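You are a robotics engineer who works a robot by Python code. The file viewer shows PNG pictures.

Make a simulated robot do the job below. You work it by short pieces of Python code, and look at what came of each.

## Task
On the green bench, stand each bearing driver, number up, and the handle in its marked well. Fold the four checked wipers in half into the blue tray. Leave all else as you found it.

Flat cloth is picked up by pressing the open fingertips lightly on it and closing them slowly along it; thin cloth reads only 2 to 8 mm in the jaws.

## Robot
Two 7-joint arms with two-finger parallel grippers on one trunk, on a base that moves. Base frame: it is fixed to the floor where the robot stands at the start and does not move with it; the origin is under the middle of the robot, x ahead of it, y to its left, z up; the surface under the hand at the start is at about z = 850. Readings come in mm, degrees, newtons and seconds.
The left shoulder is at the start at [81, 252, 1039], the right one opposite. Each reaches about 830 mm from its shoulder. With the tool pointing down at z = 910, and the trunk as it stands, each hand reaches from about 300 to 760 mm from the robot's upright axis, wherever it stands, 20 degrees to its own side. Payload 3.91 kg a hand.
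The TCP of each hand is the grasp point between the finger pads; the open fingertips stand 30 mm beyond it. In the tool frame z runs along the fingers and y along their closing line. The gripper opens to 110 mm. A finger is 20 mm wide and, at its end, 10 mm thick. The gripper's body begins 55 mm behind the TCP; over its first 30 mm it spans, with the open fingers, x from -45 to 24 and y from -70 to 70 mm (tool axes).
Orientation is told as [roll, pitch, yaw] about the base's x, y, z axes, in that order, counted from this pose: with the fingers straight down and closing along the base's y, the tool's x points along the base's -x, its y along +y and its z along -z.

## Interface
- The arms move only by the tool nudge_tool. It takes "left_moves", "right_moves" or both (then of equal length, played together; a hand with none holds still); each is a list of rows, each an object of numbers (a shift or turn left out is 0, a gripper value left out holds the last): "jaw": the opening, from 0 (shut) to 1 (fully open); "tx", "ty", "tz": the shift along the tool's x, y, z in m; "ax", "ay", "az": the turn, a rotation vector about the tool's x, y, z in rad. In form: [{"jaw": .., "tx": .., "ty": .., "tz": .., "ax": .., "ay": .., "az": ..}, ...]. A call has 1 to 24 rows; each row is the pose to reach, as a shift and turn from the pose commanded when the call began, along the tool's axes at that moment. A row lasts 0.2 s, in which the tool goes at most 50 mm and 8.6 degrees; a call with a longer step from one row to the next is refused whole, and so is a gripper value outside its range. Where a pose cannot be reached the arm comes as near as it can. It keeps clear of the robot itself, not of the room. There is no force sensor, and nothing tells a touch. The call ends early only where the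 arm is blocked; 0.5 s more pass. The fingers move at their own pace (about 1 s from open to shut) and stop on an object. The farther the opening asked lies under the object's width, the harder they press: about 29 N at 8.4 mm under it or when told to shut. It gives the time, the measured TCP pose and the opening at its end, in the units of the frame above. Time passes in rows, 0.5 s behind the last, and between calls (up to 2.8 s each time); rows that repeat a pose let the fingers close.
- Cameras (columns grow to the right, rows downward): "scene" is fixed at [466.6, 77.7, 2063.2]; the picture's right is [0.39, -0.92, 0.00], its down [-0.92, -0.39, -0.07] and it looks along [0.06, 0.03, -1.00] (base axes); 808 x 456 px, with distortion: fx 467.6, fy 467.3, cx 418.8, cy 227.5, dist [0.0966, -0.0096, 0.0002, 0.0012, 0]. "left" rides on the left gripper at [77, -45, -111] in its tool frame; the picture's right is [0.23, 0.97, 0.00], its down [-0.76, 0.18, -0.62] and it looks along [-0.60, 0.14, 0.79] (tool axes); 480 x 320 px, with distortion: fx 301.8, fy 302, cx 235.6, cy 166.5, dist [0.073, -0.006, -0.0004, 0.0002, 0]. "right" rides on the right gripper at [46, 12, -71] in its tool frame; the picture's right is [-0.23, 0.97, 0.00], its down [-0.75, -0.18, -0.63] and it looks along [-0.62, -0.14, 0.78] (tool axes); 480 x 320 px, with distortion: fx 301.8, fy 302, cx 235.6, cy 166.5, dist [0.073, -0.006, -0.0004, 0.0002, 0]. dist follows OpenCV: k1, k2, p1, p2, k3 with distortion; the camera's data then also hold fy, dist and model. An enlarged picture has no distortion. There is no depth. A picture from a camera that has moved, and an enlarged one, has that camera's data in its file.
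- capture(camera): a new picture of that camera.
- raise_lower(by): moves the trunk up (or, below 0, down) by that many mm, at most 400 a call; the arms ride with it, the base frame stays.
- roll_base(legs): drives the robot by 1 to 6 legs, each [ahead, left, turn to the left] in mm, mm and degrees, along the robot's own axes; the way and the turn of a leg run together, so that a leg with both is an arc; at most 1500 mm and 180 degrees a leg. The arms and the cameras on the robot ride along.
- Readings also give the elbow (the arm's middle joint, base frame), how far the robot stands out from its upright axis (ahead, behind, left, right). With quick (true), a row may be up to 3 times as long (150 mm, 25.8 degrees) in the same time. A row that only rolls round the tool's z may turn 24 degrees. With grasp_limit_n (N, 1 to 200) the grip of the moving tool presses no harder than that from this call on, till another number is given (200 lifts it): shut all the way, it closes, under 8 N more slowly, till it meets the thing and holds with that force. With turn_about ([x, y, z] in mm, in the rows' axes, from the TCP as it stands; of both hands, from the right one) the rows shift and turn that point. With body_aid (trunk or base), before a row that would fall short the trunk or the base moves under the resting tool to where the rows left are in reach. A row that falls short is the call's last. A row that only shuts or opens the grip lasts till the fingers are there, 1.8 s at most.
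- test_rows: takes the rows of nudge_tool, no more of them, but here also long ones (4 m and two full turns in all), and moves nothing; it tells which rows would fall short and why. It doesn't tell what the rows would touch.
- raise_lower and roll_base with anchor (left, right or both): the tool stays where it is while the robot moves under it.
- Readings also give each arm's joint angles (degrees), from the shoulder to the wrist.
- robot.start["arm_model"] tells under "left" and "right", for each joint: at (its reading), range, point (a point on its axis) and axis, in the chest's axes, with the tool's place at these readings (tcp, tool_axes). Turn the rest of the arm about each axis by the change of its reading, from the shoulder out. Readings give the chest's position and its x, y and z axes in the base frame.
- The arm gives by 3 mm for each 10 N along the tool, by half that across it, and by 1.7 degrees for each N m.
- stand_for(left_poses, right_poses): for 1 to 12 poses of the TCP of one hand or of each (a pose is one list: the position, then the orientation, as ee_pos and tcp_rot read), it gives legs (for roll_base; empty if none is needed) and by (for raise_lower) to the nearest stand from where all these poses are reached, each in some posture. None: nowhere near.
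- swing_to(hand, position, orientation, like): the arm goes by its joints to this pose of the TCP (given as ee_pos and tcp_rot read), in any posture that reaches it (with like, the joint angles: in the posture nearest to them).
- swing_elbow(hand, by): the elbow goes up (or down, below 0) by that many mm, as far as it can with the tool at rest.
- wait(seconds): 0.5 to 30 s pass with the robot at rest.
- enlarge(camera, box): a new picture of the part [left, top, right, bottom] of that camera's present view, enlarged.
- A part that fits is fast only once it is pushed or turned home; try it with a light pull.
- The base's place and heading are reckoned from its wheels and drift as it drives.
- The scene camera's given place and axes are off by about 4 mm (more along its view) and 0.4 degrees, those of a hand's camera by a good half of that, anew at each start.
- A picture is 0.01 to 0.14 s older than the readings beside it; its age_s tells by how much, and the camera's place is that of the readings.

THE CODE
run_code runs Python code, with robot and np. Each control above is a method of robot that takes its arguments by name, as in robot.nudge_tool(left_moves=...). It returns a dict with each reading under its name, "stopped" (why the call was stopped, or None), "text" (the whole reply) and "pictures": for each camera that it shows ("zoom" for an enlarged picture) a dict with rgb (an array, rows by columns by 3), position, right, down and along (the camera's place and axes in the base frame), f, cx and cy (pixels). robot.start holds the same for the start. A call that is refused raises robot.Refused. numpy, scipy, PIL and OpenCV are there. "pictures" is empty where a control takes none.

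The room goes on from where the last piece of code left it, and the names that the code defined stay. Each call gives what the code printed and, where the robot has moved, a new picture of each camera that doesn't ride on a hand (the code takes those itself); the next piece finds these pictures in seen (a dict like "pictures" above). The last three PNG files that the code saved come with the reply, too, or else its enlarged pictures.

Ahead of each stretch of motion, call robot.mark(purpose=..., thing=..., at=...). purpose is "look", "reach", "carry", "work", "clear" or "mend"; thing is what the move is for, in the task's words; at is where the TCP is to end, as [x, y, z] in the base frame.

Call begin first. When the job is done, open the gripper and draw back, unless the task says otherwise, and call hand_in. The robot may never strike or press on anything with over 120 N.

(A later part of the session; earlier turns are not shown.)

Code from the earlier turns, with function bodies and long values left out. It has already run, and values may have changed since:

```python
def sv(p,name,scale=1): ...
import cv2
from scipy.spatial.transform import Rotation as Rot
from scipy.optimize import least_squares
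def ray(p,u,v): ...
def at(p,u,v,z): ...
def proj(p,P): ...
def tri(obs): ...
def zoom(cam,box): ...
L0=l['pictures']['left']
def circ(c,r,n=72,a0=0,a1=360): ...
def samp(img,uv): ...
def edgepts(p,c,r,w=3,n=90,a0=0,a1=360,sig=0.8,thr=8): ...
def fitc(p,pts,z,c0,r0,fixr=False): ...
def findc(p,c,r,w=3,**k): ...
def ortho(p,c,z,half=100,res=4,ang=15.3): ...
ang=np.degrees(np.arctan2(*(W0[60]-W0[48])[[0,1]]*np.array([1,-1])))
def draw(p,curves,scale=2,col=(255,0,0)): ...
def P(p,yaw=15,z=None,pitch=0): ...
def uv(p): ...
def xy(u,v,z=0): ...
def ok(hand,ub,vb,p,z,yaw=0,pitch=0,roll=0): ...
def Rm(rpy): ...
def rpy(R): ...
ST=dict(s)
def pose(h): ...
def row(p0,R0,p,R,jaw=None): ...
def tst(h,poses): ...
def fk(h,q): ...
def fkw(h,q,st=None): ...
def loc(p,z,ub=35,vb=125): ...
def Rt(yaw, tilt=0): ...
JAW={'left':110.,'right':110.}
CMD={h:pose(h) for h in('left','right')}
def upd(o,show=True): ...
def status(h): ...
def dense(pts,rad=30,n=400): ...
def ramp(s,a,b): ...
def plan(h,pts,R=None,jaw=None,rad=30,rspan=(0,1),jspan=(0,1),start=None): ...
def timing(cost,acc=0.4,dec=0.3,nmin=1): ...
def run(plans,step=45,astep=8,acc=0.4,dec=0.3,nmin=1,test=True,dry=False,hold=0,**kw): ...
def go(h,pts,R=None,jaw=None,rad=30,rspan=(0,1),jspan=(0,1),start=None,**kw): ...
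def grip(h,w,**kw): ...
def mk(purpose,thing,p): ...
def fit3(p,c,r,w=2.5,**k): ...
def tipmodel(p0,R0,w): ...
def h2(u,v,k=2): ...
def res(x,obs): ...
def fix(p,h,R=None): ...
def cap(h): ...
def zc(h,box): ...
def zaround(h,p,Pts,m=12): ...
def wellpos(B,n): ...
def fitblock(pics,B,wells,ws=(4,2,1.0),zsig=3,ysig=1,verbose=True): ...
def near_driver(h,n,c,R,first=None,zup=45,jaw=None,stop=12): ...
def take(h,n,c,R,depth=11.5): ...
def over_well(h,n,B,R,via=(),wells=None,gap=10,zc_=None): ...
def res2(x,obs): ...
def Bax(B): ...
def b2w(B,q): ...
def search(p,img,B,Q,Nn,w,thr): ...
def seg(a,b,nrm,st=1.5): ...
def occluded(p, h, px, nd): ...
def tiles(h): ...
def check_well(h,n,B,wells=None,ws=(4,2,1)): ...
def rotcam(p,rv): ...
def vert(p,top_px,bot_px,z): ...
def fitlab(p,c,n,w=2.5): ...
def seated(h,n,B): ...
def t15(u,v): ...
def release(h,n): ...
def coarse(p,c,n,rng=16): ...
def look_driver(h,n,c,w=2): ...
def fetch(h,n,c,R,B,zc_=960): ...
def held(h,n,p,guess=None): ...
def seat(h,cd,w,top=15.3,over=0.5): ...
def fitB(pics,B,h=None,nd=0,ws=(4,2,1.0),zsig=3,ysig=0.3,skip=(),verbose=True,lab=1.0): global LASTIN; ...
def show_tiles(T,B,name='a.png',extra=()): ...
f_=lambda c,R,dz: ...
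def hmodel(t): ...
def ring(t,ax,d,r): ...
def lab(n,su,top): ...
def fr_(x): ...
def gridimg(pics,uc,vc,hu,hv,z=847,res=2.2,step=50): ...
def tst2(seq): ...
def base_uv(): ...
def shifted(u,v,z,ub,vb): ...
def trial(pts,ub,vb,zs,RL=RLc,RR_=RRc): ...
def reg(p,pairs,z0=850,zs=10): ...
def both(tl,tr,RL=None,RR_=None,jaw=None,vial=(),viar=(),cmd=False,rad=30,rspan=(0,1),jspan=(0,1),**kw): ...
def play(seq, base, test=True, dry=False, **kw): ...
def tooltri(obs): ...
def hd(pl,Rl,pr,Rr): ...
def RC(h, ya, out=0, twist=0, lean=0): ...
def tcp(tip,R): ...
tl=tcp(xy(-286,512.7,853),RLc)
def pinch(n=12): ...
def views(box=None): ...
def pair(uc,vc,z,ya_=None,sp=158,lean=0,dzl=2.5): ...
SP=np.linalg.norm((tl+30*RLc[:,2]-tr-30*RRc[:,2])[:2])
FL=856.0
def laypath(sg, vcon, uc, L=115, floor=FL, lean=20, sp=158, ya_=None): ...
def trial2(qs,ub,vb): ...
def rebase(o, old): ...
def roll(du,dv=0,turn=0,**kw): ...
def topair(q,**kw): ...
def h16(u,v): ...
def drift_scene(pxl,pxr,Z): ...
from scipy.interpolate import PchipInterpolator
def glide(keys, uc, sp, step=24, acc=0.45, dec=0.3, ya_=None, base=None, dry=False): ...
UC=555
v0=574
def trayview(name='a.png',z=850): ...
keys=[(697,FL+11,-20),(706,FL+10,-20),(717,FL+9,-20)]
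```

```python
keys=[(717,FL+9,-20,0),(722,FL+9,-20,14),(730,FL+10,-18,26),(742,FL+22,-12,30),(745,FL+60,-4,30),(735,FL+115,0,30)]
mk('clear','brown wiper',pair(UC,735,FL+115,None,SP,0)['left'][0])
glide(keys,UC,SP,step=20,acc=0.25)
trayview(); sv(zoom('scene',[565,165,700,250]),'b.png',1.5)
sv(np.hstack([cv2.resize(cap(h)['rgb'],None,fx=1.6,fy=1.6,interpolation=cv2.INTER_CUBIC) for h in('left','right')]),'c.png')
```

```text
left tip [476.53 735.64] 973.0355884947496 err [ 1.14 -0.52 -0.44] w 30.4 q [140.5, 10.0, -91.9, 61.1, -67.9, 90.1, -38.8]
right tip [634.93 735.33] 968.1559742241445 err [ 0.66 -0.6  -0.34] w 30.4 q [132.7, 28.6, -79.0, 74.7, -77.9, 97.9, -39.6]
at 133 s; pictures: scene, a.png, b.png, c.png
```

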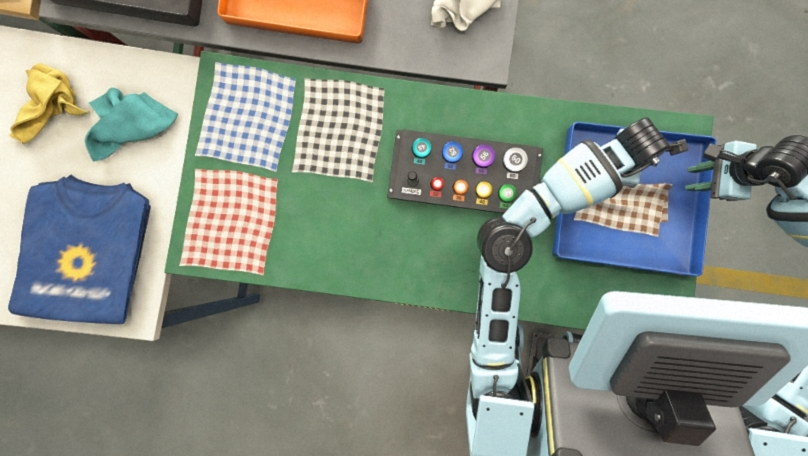

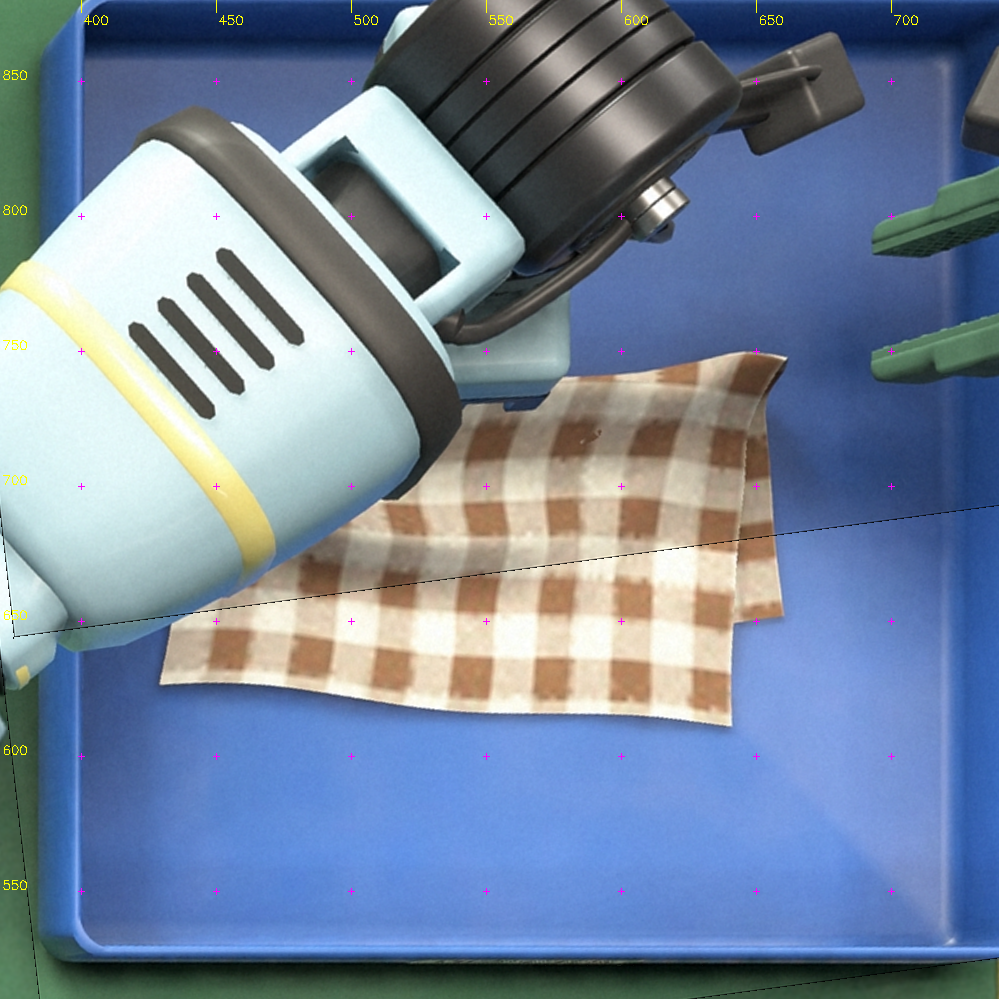

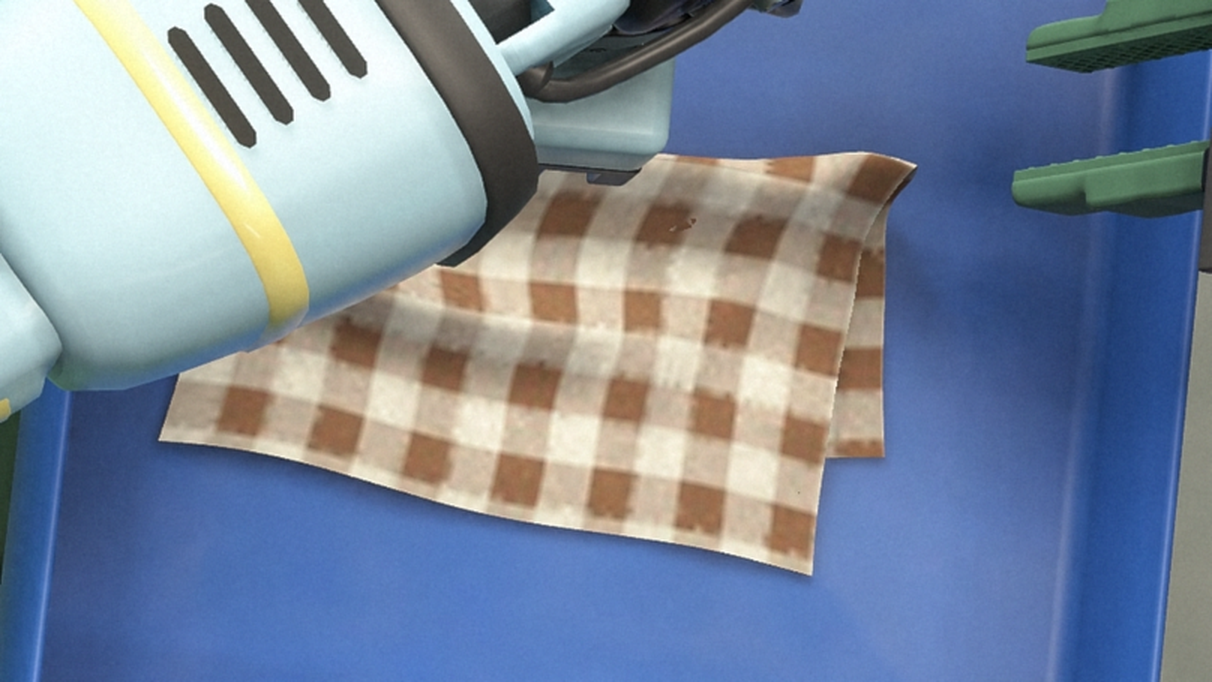

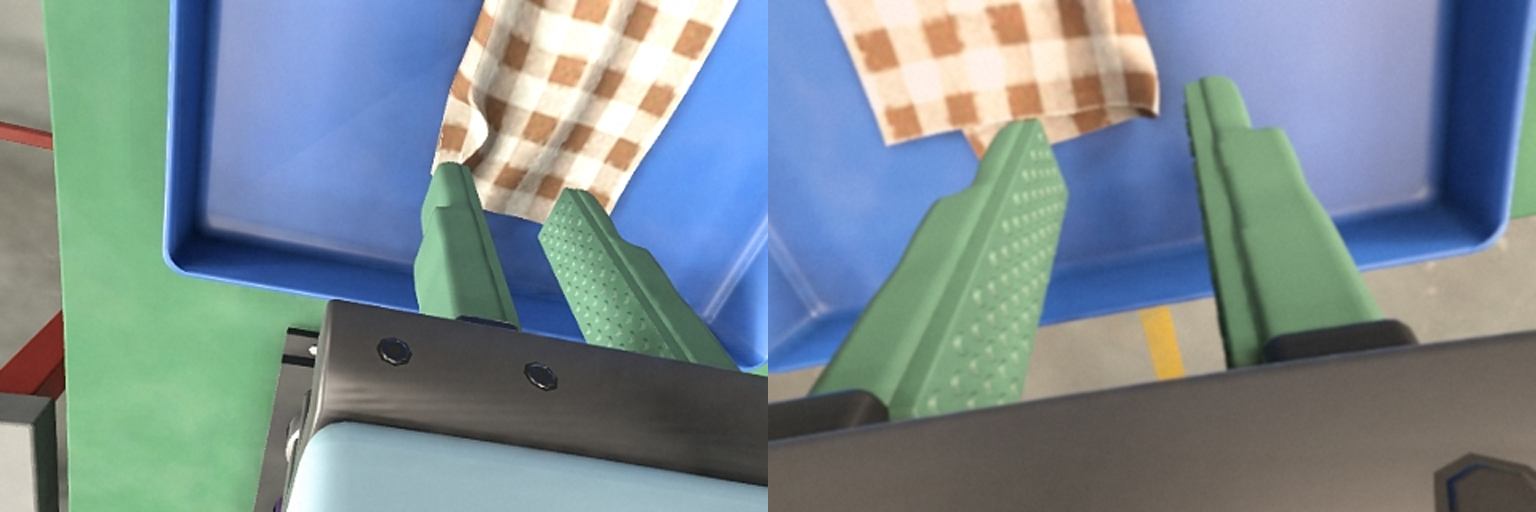

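```python
pl_=cap('left'); pr_=cap('right')
sv(np.hstack([zc('left',[240,0,420,150])['rgb'],zc('right',[90,0,270,120])['rgb']]),'a.png',2)
sv(np.hstack([gridimg([pl_],490,685,80,85,z=860,res=4),gridimg([pr_],630,685,80,85,z=855,res=4)]),'b.png')
# edge profile of the black wiper
Ze=zoom('scene',[285,70,395,190])
im=ortho(Ze,xy(-205,783),847,(125,140),4,ang).astype(float); gr=im[...,1]-0.5*(im[...,0]+im[...,2])
def prof(gr,side):
    out=[]
    for r_ in gr:
        r_=r_ if side>0 else r_[::-1]; k=np.where(r_[20:]<14)[0]
        if len(k)==0: out.append(np.nan); continue
        k=k[0]+20; out.append(k-(14-r_[k])/(r_[k-1]-r_[k]+1e-6))
    return np.array(out)/4
import matplotlib; matplotlib.use('Agg'); import matplotlib.pyplot as plt
fig,ax_=plt.subplots(2,2,figsize=(14,8))
for a_,g_,sd in zip(ax_.ravel(),(gr,gr,gr.T,gr.T),(1,-1,1,-1)):
    pf=prof(g_,sd); t_=np.arange(len(pf))/4; m=(t_>22)&(t_<t_[-1]-22); a_.plot(t_[m],pf[m]); a_.grid()
plt.savefig('c.png',dpi=85)
```

```text
Traceback (most recent call last):
  File "code77", line 15, in <module>
    import matplotlib; matplotlib.use('Agg'); import matplotlib.pyplot as plt
    ^^^^^^^^^^^^^^^^^
ModuleNotFoundError: No module named 'matplotlib'
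at 133 s; pictures: a.png, b.png
```

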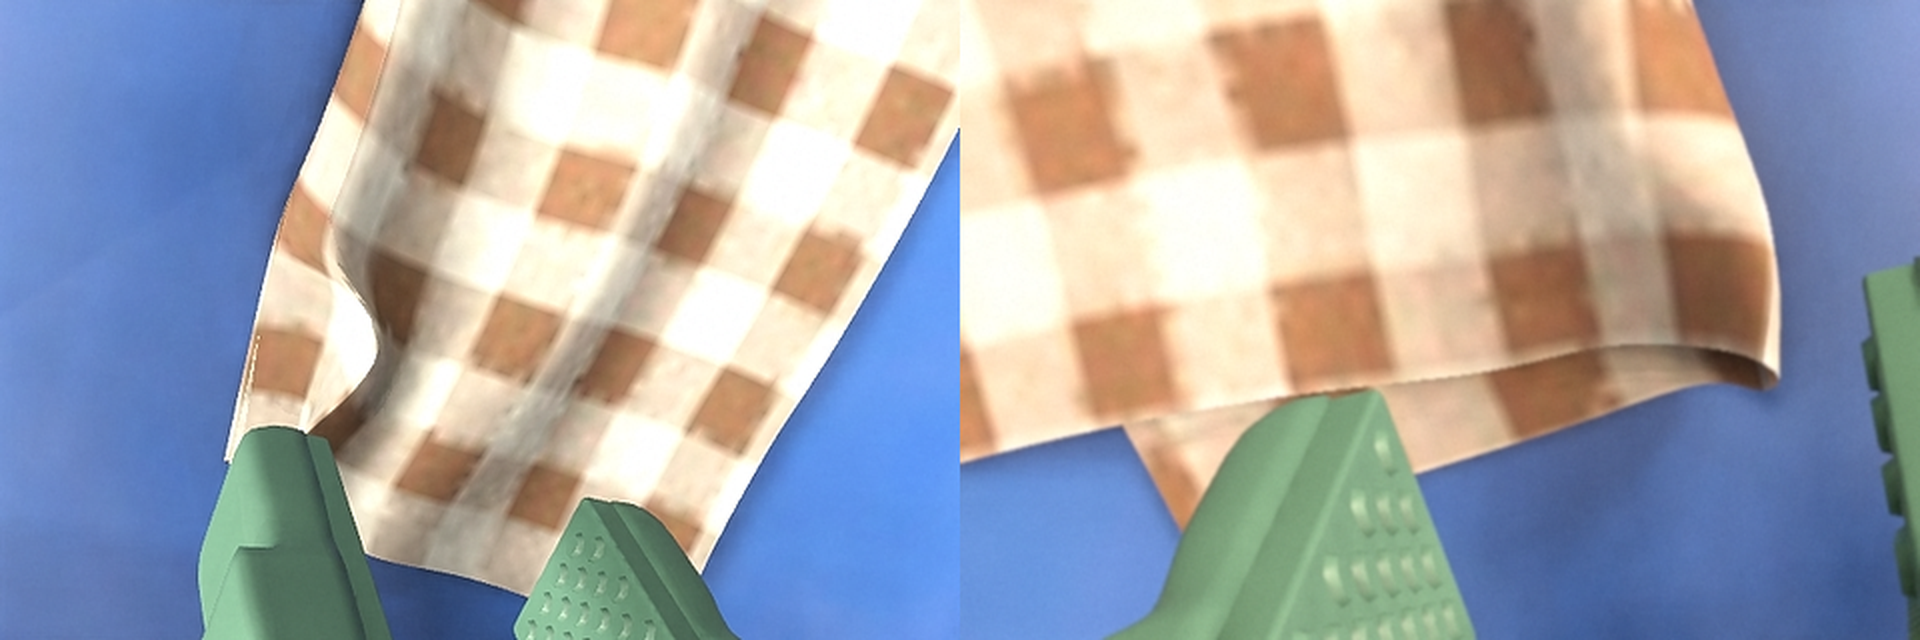

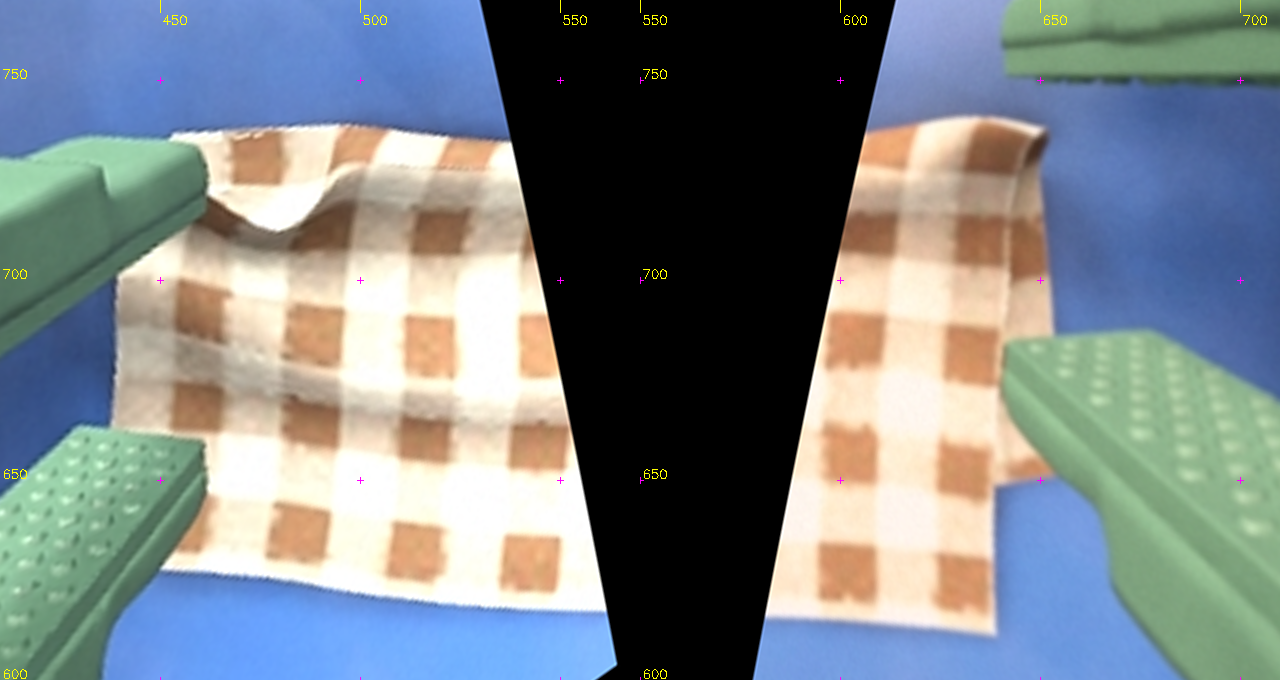

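```python
import glob
print(sorted(glob.glob('*'))[-25:])
Rp=Rm([-0.1,12.4,102.0]); pp=tl+[0.92,-0.57,2.66]
def camL(x):
    return dict(position=pp+Rp@x,right=Rp@np.array([0.235,0.972,0.003]),down=Rp@np.array([-0.762,0.183,-0.621]),along=Rp@np.array([-0.603,0.143,0.785]),f=301.8,fy=302,cx=235.6,cy=166.5,dist=L0['dist'])
known=[((126,322),(-345-4.4,630+3.7)),((68,329),(-351-4.4,651+3.7)),((41,221),(-311-4.4,654+3.7))]
so=least_squares(lambda x:np.r_[np.concatenate([uv(at(camL(x),*h16(*px),853))-q for px,q in known]),(x-[69,-58,-108])/[5,5,1]],[69,-58,-108.]); print(so.x,so.fun)
for nm,px,was in (('far-left',(200,231),(-311.4,636.7)),('near-left',(703,343),(-322.4,387.7))):
    print(nm,uv(at(camL(so.x),*h16(*px),853))-was)
```

```text
['a.png', 'b.png', 'c.png', 'now.json', 'pics', 'printed.txt']
[  71.53  -58.77 -107.9 ] [-0.49  0.85 -0.09 -0.98  0.45  0.1   0.51 -0.15  0.1 ]
far-left [  0.9  -26.67]
near-left [-5.04 32.47]
at 133 s; pictures: none, as the robot has not moved
```

```python
q=pair(544,699,864.5,None,158,0)
mk('mend','brown wiper',pair(563,739,857,None,158,0)['left'][0])
topair(q,jaw=5,vial=[q['left'][0]+[0,0,35]],viar=[q['right'][0]+[0,0,35]],jspan=(0,0.6),dec=0.22)
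a0,b0=pose('left')[0],pose('right')[0]
both(a0-[0,0,7],b0-[0,0,7],nmin=3)
views()
```

```text
left uv [459.07 698.94] z 895.4 err [ 0.02 -0.31 -0.94] [-0.1, 12.2, 105.4] w 4.3 q [133.3, 19.0, -96.7, 82.1, -74.7, 77.0, -29.3]
right uv [628.78 699.88] z 891.3 err [ 0.73  0.68 -0.04] [0.1, 12.0, -74.6] w 5.3 q [124.1, 34.2, -83.9, 90.9, -83.3, 86.1, -32.2]
left uv [459.24 699.2 ] z 890.0 err [ 0.3 -0.1  1.6] [-0.2, 12.2, 105.4] w 4.3 q [132.8, 19.0, -96.9, 82.2, -75.2, 76.5, -29.3]
right uv [628.96 699.42] z 884.0 err [-0.4 -0.3 -0.3] [0.1, 12.0, -74.6] w 5.3 q [123.3, 34.3, -84.1, 91.1, -83.9, 85.5, -32.2]
at 136 s; pictures: scene, a.png
```

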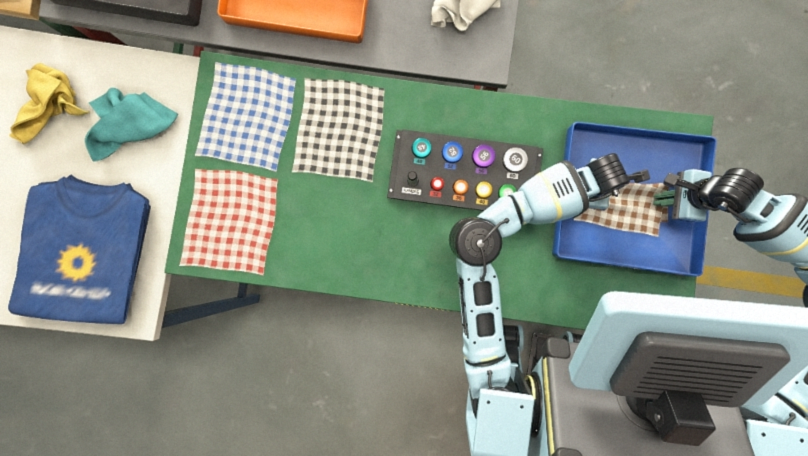

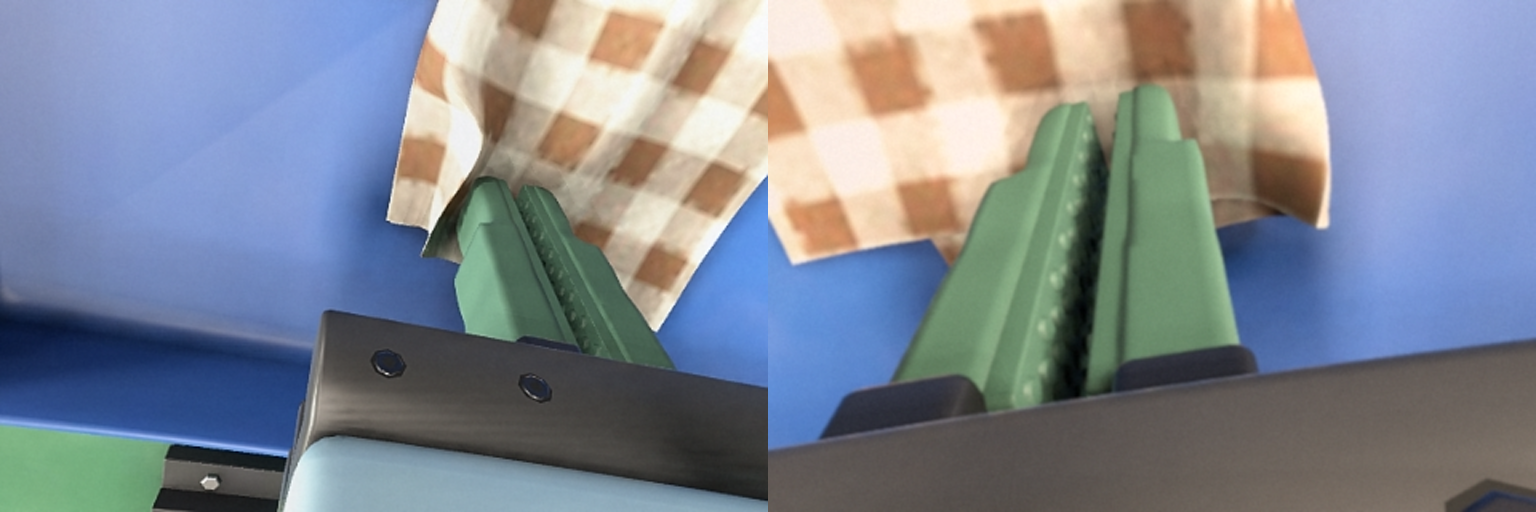

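```python
a0,b0=CMD['left'][0],CMD['right'][0]; d_=xy(10,21)
both(a0+d_+[0,0,0.3],b0+d_-[0,0,2.2],vial=[a0+d_*0.1],viar=[b0+d_*0.1-[0,0,2.2]],cmd=True,rad=1,step=8)
trayview('b.png'); views()
```

```text
left uv [468.69 719.43] z 890.3 err [-0.59  0.23  1.6 ] [-0.1, 12.2, 105.4] w 4.3 q [131.9, 15.3, -96.5, 74.8, -74.7, 77.7, -32.8]
right uv [638.51 719.62] z 883.2 err [-1.29 -0.07  1.1 ] [0.1, 12.0, -74.6] w 5.3 q [123.1, 33.3, -83.9, 85.7, -83.8, 86.1, -36.6]
at 137 s; pictures: scene, b.png, a.png
```

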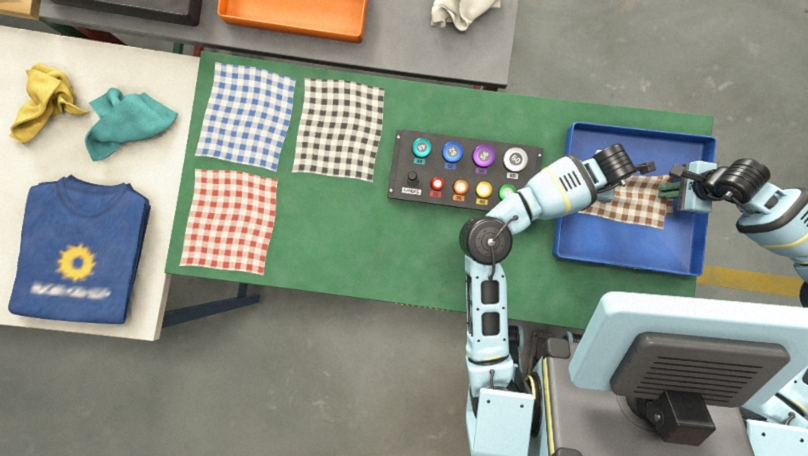

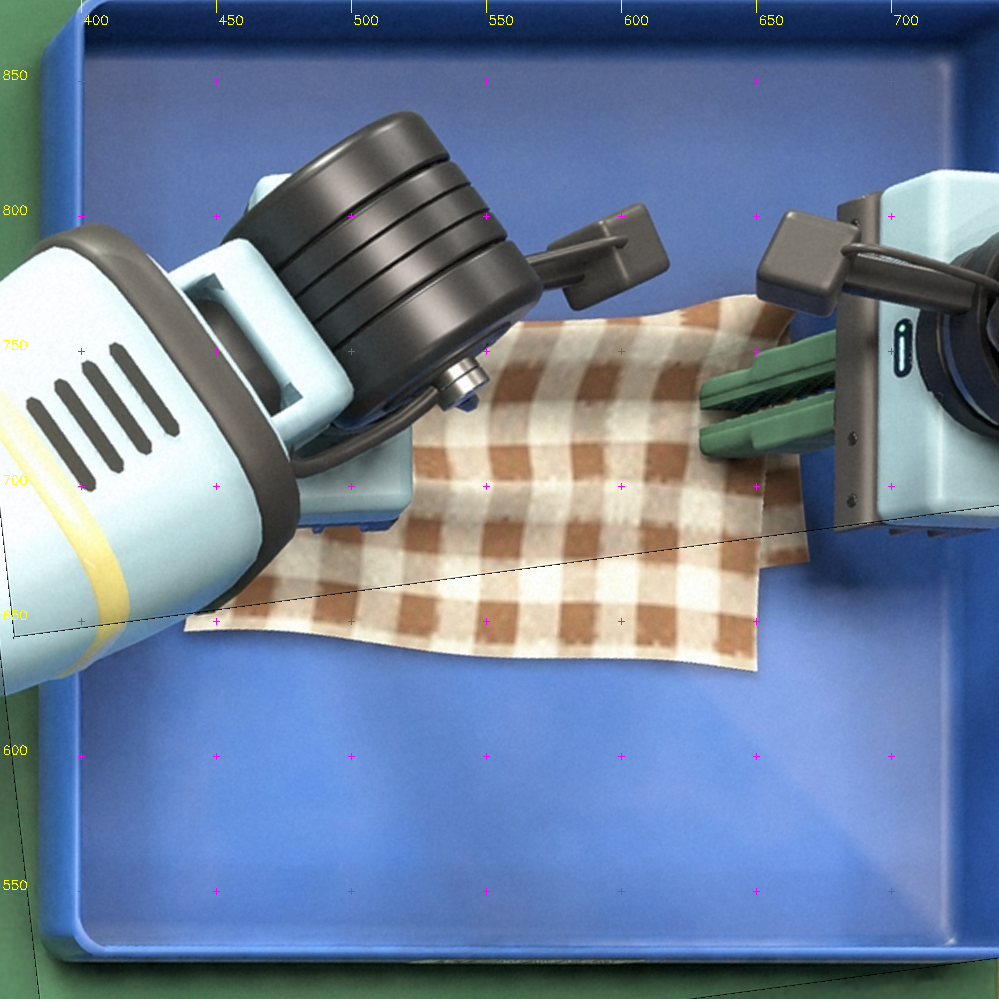

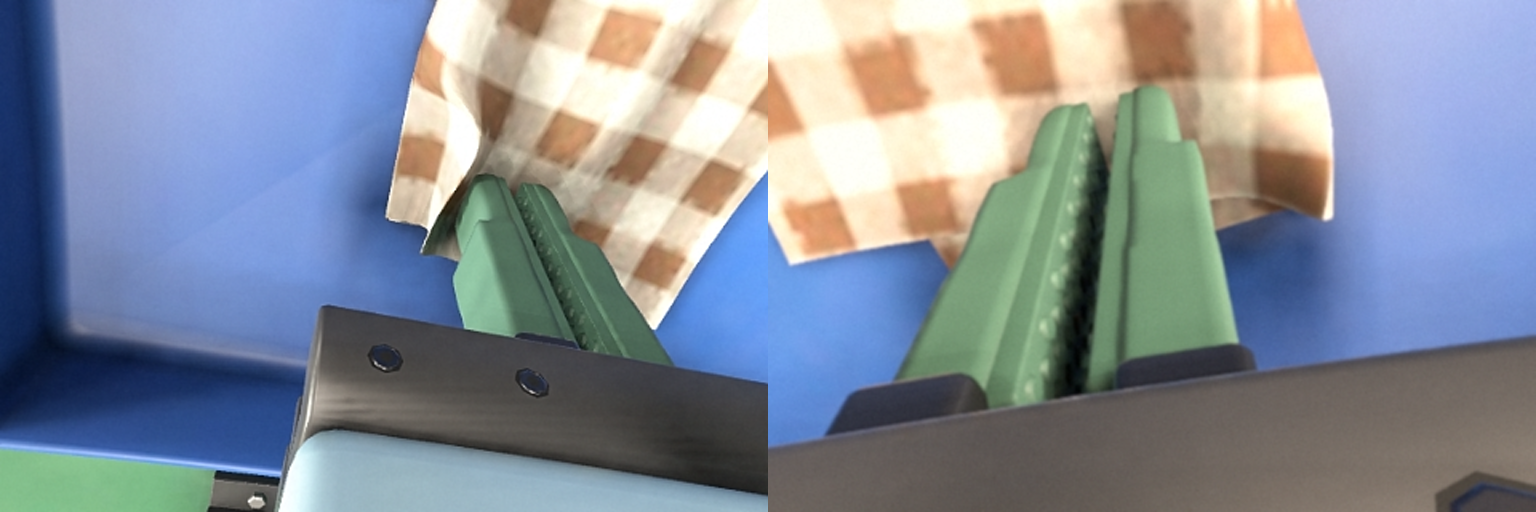

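```python
q=pair(544,658,864,ang-4,158,3,dzl=3.5)
mk('mend','brown wiper',q['left'][0]-[0,0,9])
a0,b0=CMD['left'][0],CMD['right'][0]
topair(q,jaw=26,cmd=True,vial=[a0+[0,0,22],q['left'][0]+[0,0,12]],viar=[b0+[0,0,22],q['right'][0]+[0,0,12]],rad=12,jspan=(0.25,0.8),rspan=(0.2,0.9),step=25)
def handviews(ul,ur,vc,zl,zr,hu=55,hv=60,res=5.5,name='a.png'):
    ims=[]
    for h,u_,z_ in (('left',ul,zl),('right',ur,zr)):
        im=gridimg([cap(h)],u_,vc,hu,hv,z=z_,res=res,step=25); p0,R0=pose(h); t_=uv(p0+30*R0[:,2])
        cv2.drawMarker(im,(int((t_[0]-u_+hu)*res),int((vc+hv-t_[1])*res)),(0,255,255),cv2.MARKER_TILTED_CROSS,14,2); ims.append(im)
    sv(np.hstack(ims),name)
handviews(470,625,660,857,850); trayview('b.png')
```

```text
left uv [458.75 662.75] z 897.2 err [0.3 0.2 0.4] [-3.1, 11.6, 100.5] w 26.1 q [134.8, 22.5, -97.2, 93.5, -77.5, 74.7, -25.9]
right uv [629.05 650.27] z 889.0 err [-0.21 -0.19 -0.8 ] [3.2, 12.2, -78.2] w 26.1 q [123.2, 40.0, -83.2, 106.5, -87.6, 83.7, -18.6]
at 139 s; pictures: scene, a.png, b.png
```

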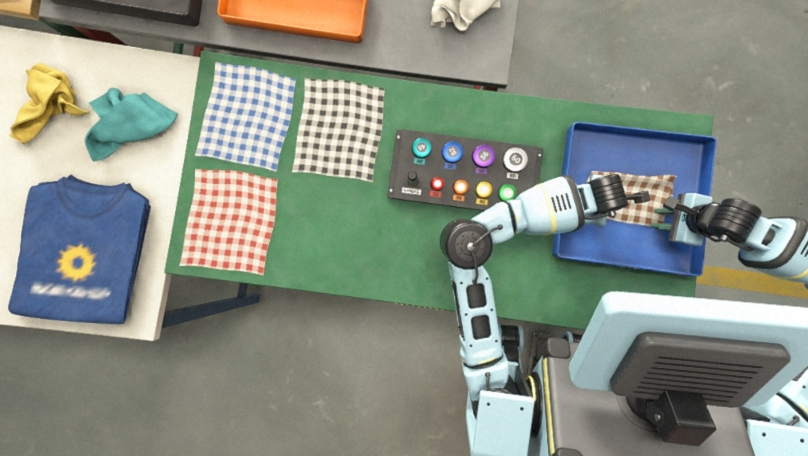

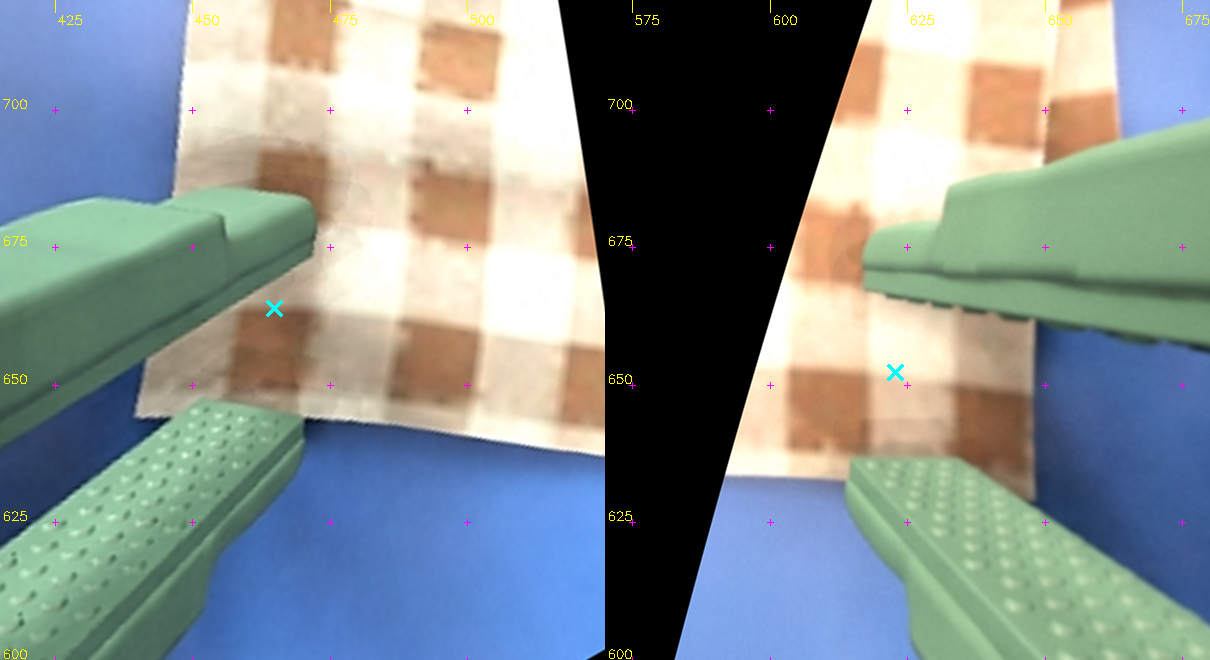

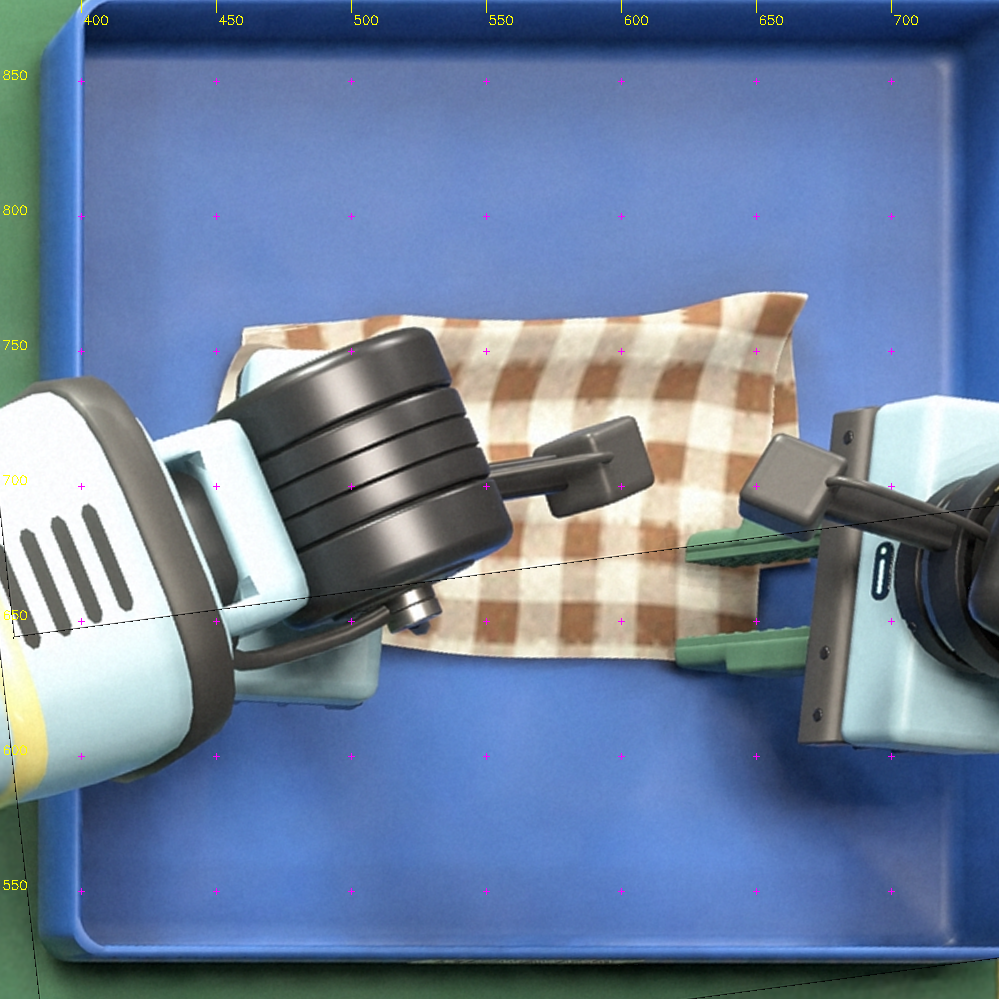

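```python
a0,b0=pose('left')[0],pose('right')[0]
both(a0+xy(0,1,-11.2),b0+xy(0,1,-10.2),nmin=3)
def pinch(stepw=4.4):
    w0=JAW['left']; n=max(2,int(w0//stepw)); js=list(np.linspace(w0,0,n+1)[1:])
    rows=[dict(jaw=float(j/110),tz=0.00004*(i+1)*(1 if i<n-1 else 0)) for i,j in enumerate(js)]+[dict(jaw=0.0)]
    t0=ST['t']; o=upd(robot.nudge_tool(left_moves=rows,right_moves=rows)); JAW['left']=JAW['right']=0
    print('took',round(ST['t']-t0,1))
    for h in('left','right'): print(h,pose(h)[0]-CMD[h][0],ST[h+'_tcp_rot'],'w',ST[h+'_gripper_width'])
ez=[(pose(h)[0]-CMD[h][0])[2] for h in('left','right')]
if min(ez)>0.9 and max(ez)<4.5:
    pinch(); views(); trayview('b.png')
```

```text
left uv [458.84 663.45] z 890.1 err [-0.26 -0.16  4.1 ] [-3.2, 11.8, 100.5] w 25.7 q [134.0, 22.5, -97.6, 93.3, -78.2, 74.0, -26.1]
right uv [629.13 650.56] z 883.2 err [-0.66 -0.26  4.4 ] [3.3, 12.3, -78.1] w 26.1 q [122.5, 40.0, -83.5, 106.4, -88.3, 83.1, -18.8]
took 2.1
left [-0.46 -0.56  3.4 ] [-3.1, 12.1, 100.5] w 0.0
right [-1.26  0.04  3.7 ] [3.6, 11.9, -78.0] w 0.0
at 142 s; pictures: scene, a.png, b.png
```

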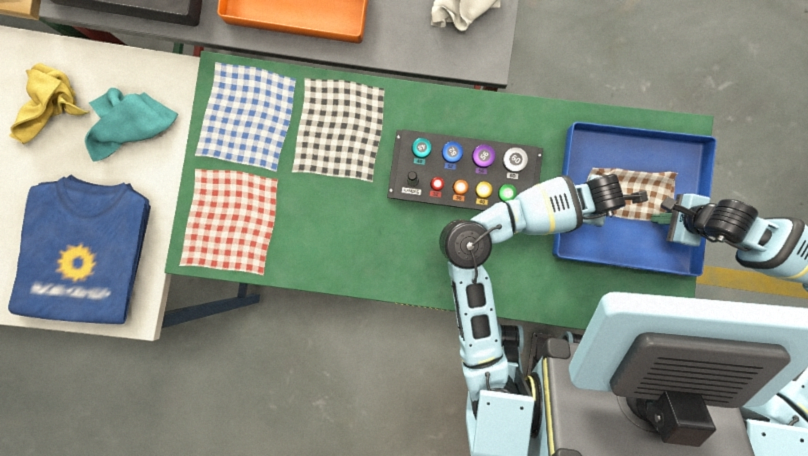

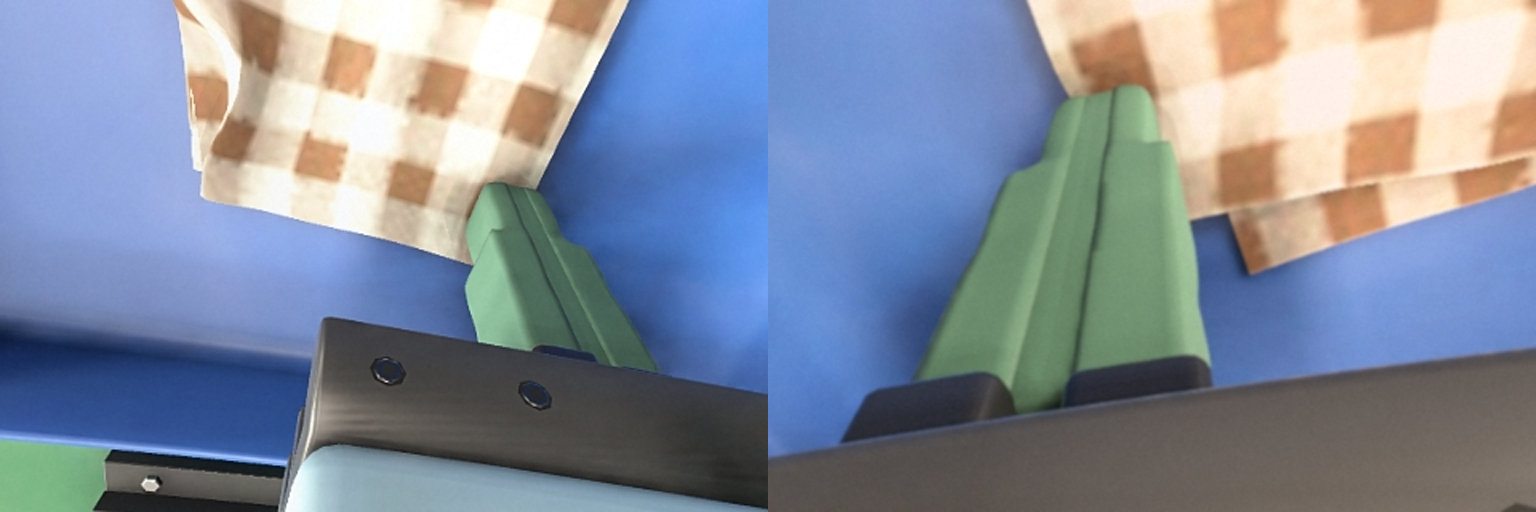

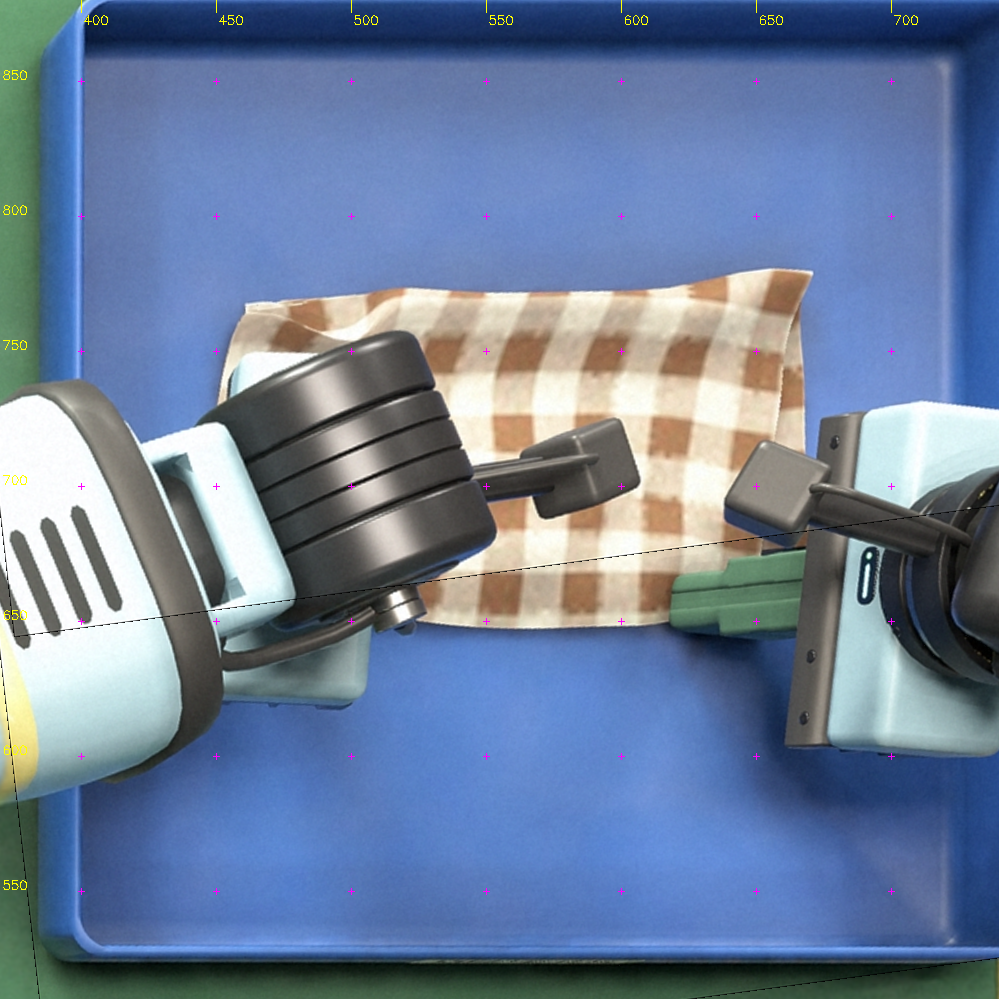

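```python
q=pair(545,680,864.5,ang-4,158,0,dzl=3.5)
mk('mend','brown wiper',q['left'][0]-[0,0,9])
a0,b0=CMD['left'][0],CMD['right'][0]
topair(q,jaw=46,cmd=True,vial=[a0+[0,0,16],q['left'][0]+[0,0,5]],viar=[b0+[0,0,16],q['right'][0]+[0,0,5]],rad=8,jspan=(0.3,0.8),rspan=(0.3,0.9),step=15)
handviews(470,625,680,859,852)
```

```text
left uv [459.81 685.68] z 897.4 err [-0.3   0.08  0.06] [-0.1, 12.3, 101.3] w 46.2 q [133.1, 19.9, -96.0, 84.9, -74.6, 77.5, -31.5]
right uv [629.53 674.08] z 891.4 err [-0.11  0.49  1.06] [0.2, 11.7, -78.8] w 45.5 q [123.1, 36.9, -82.7, 98.3, -85.0, 86.2, -23.3]
at 144 s; pictures: scene, a.png
```

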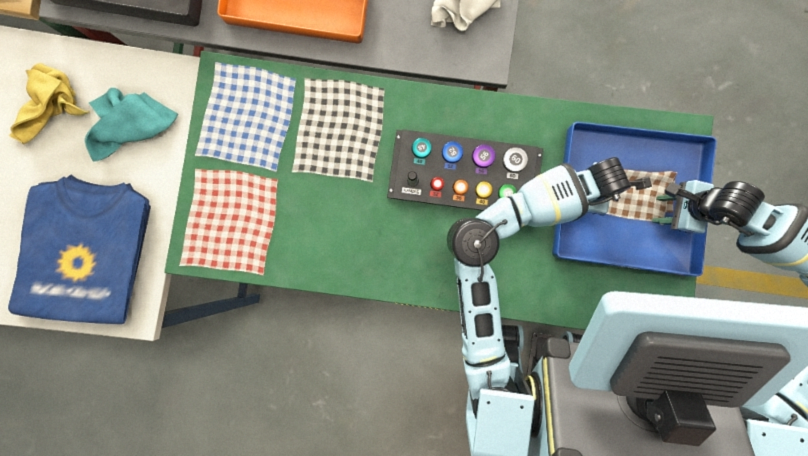

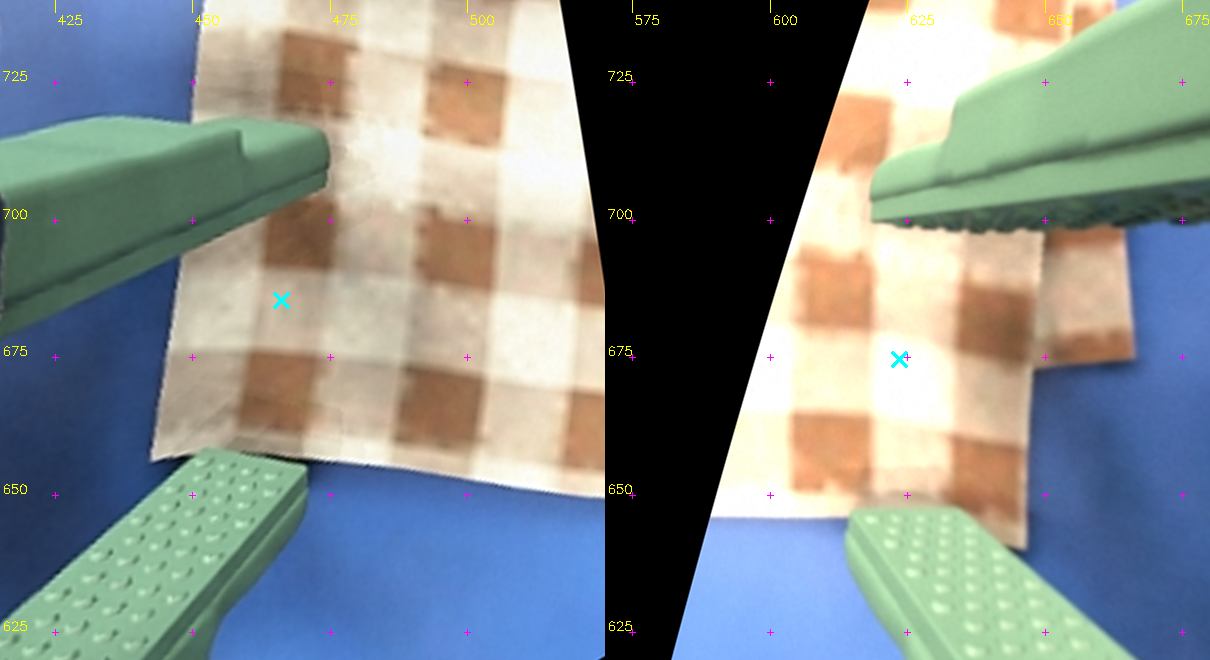

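```python
a0,b0=pose('left')[0],pose('right')[0]
both(a0+xy(0,2,-10.2),b0+xy(0,2,-11),nmin=3)
ez=[(pose(h)[0]-CMD[h][0])[2] for h in('left','right')]
if min(ez)>0.9 and max(ez)<4.5:
    pinch(); views(); trayview('b.png')
```

```text
left uv [459.65 687.38] z 889.4 err [-0.33  0.07  2.2 ] [-0.2, 12.3, 101.2] w 46.2 q [132.3, 19.8, -96.3, 84.6, -75.3, 76.8, -31.9]
right uv [629.87 675.34] z 882.9 err [-0.63 -0.53  2.5 ] [0.3, 11.7, -78.7] w 45.5 q [122.2, 36.9, -83.0, 98.1, -85.8, 85.4, -23.7]
took 4.4
left [0.17 0.47 2.2 ] [0.0, 12.5, 101.3] w 2.3
right [-0.73 -0.33  2.8 ] [0.4, 11.6, -78.5] w 2.3
at 149 s; pictures: scene, a.png, b.png
```

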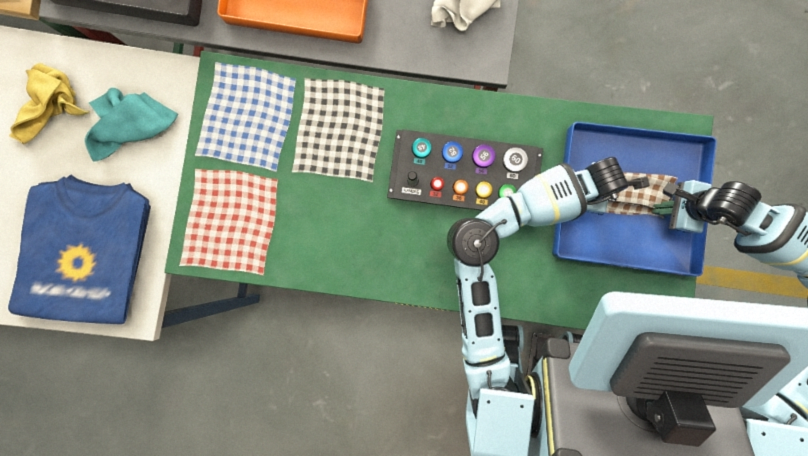

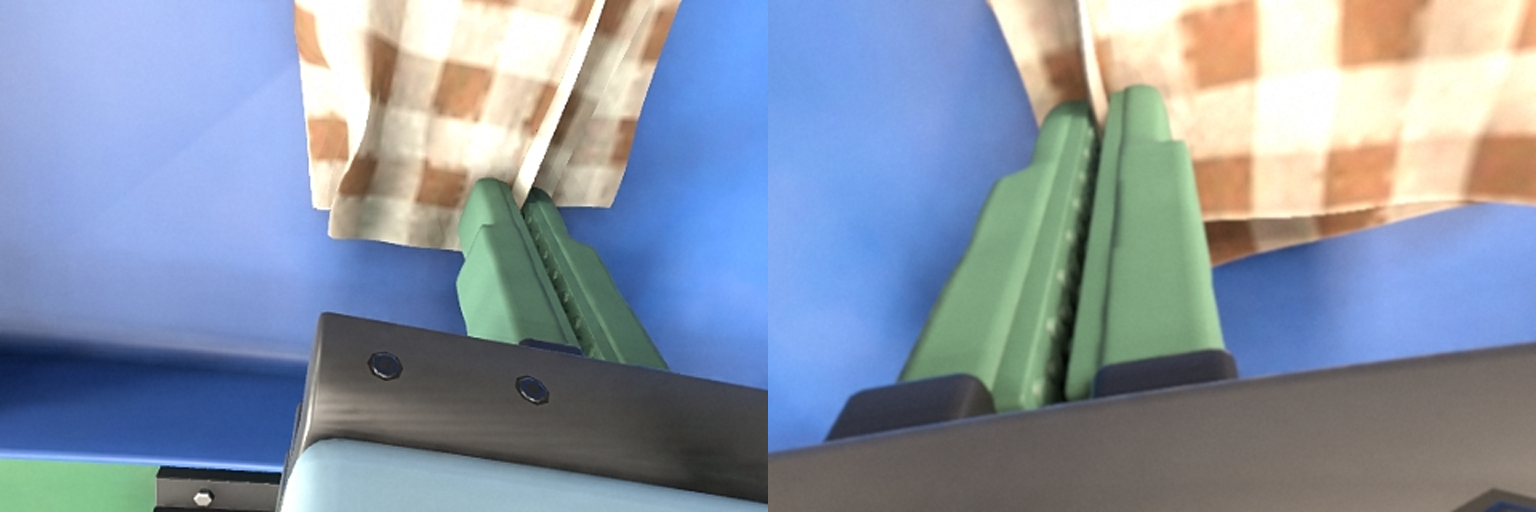

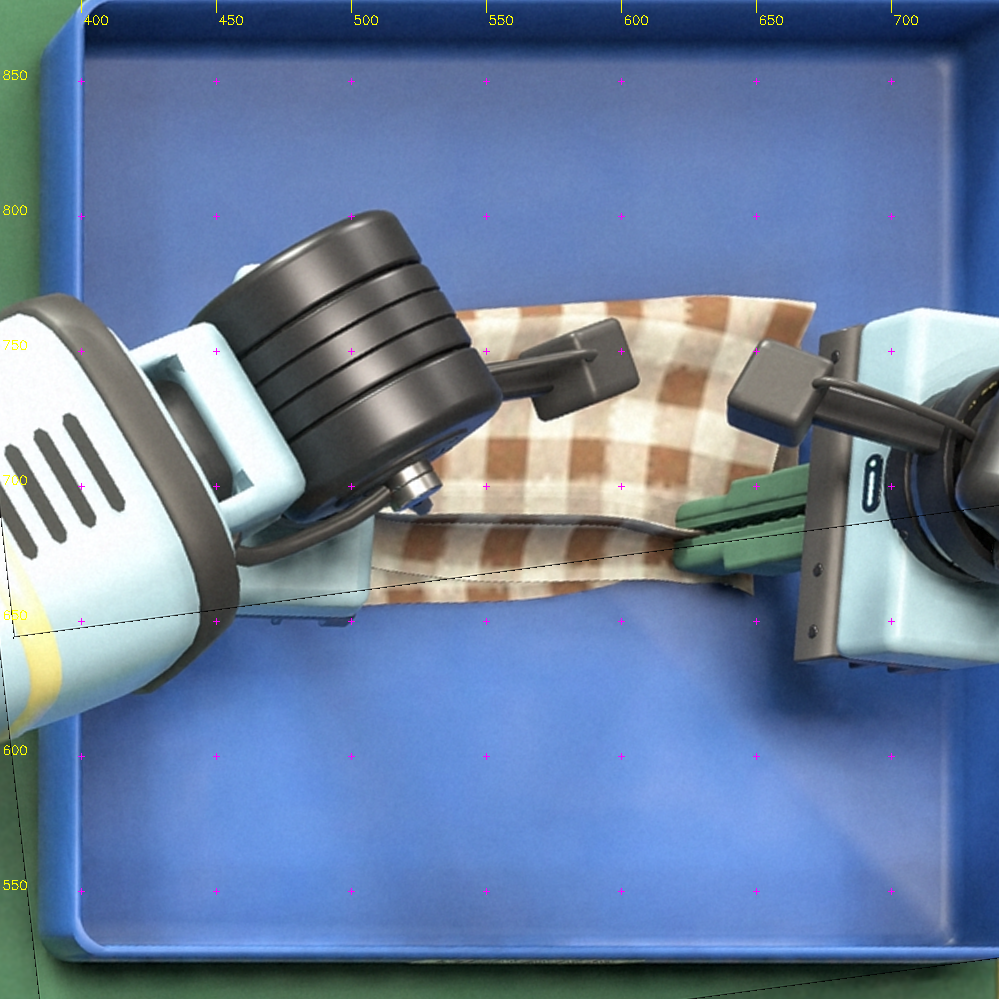

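```python
handviews(480,630,715,859,852,hu=65,hv=80,res=4.5)
sv(zoom('scene',[575,160,695,230]),'b.png',1.5)
```

```text
at 149 s; pictures: a.png, b.png
```

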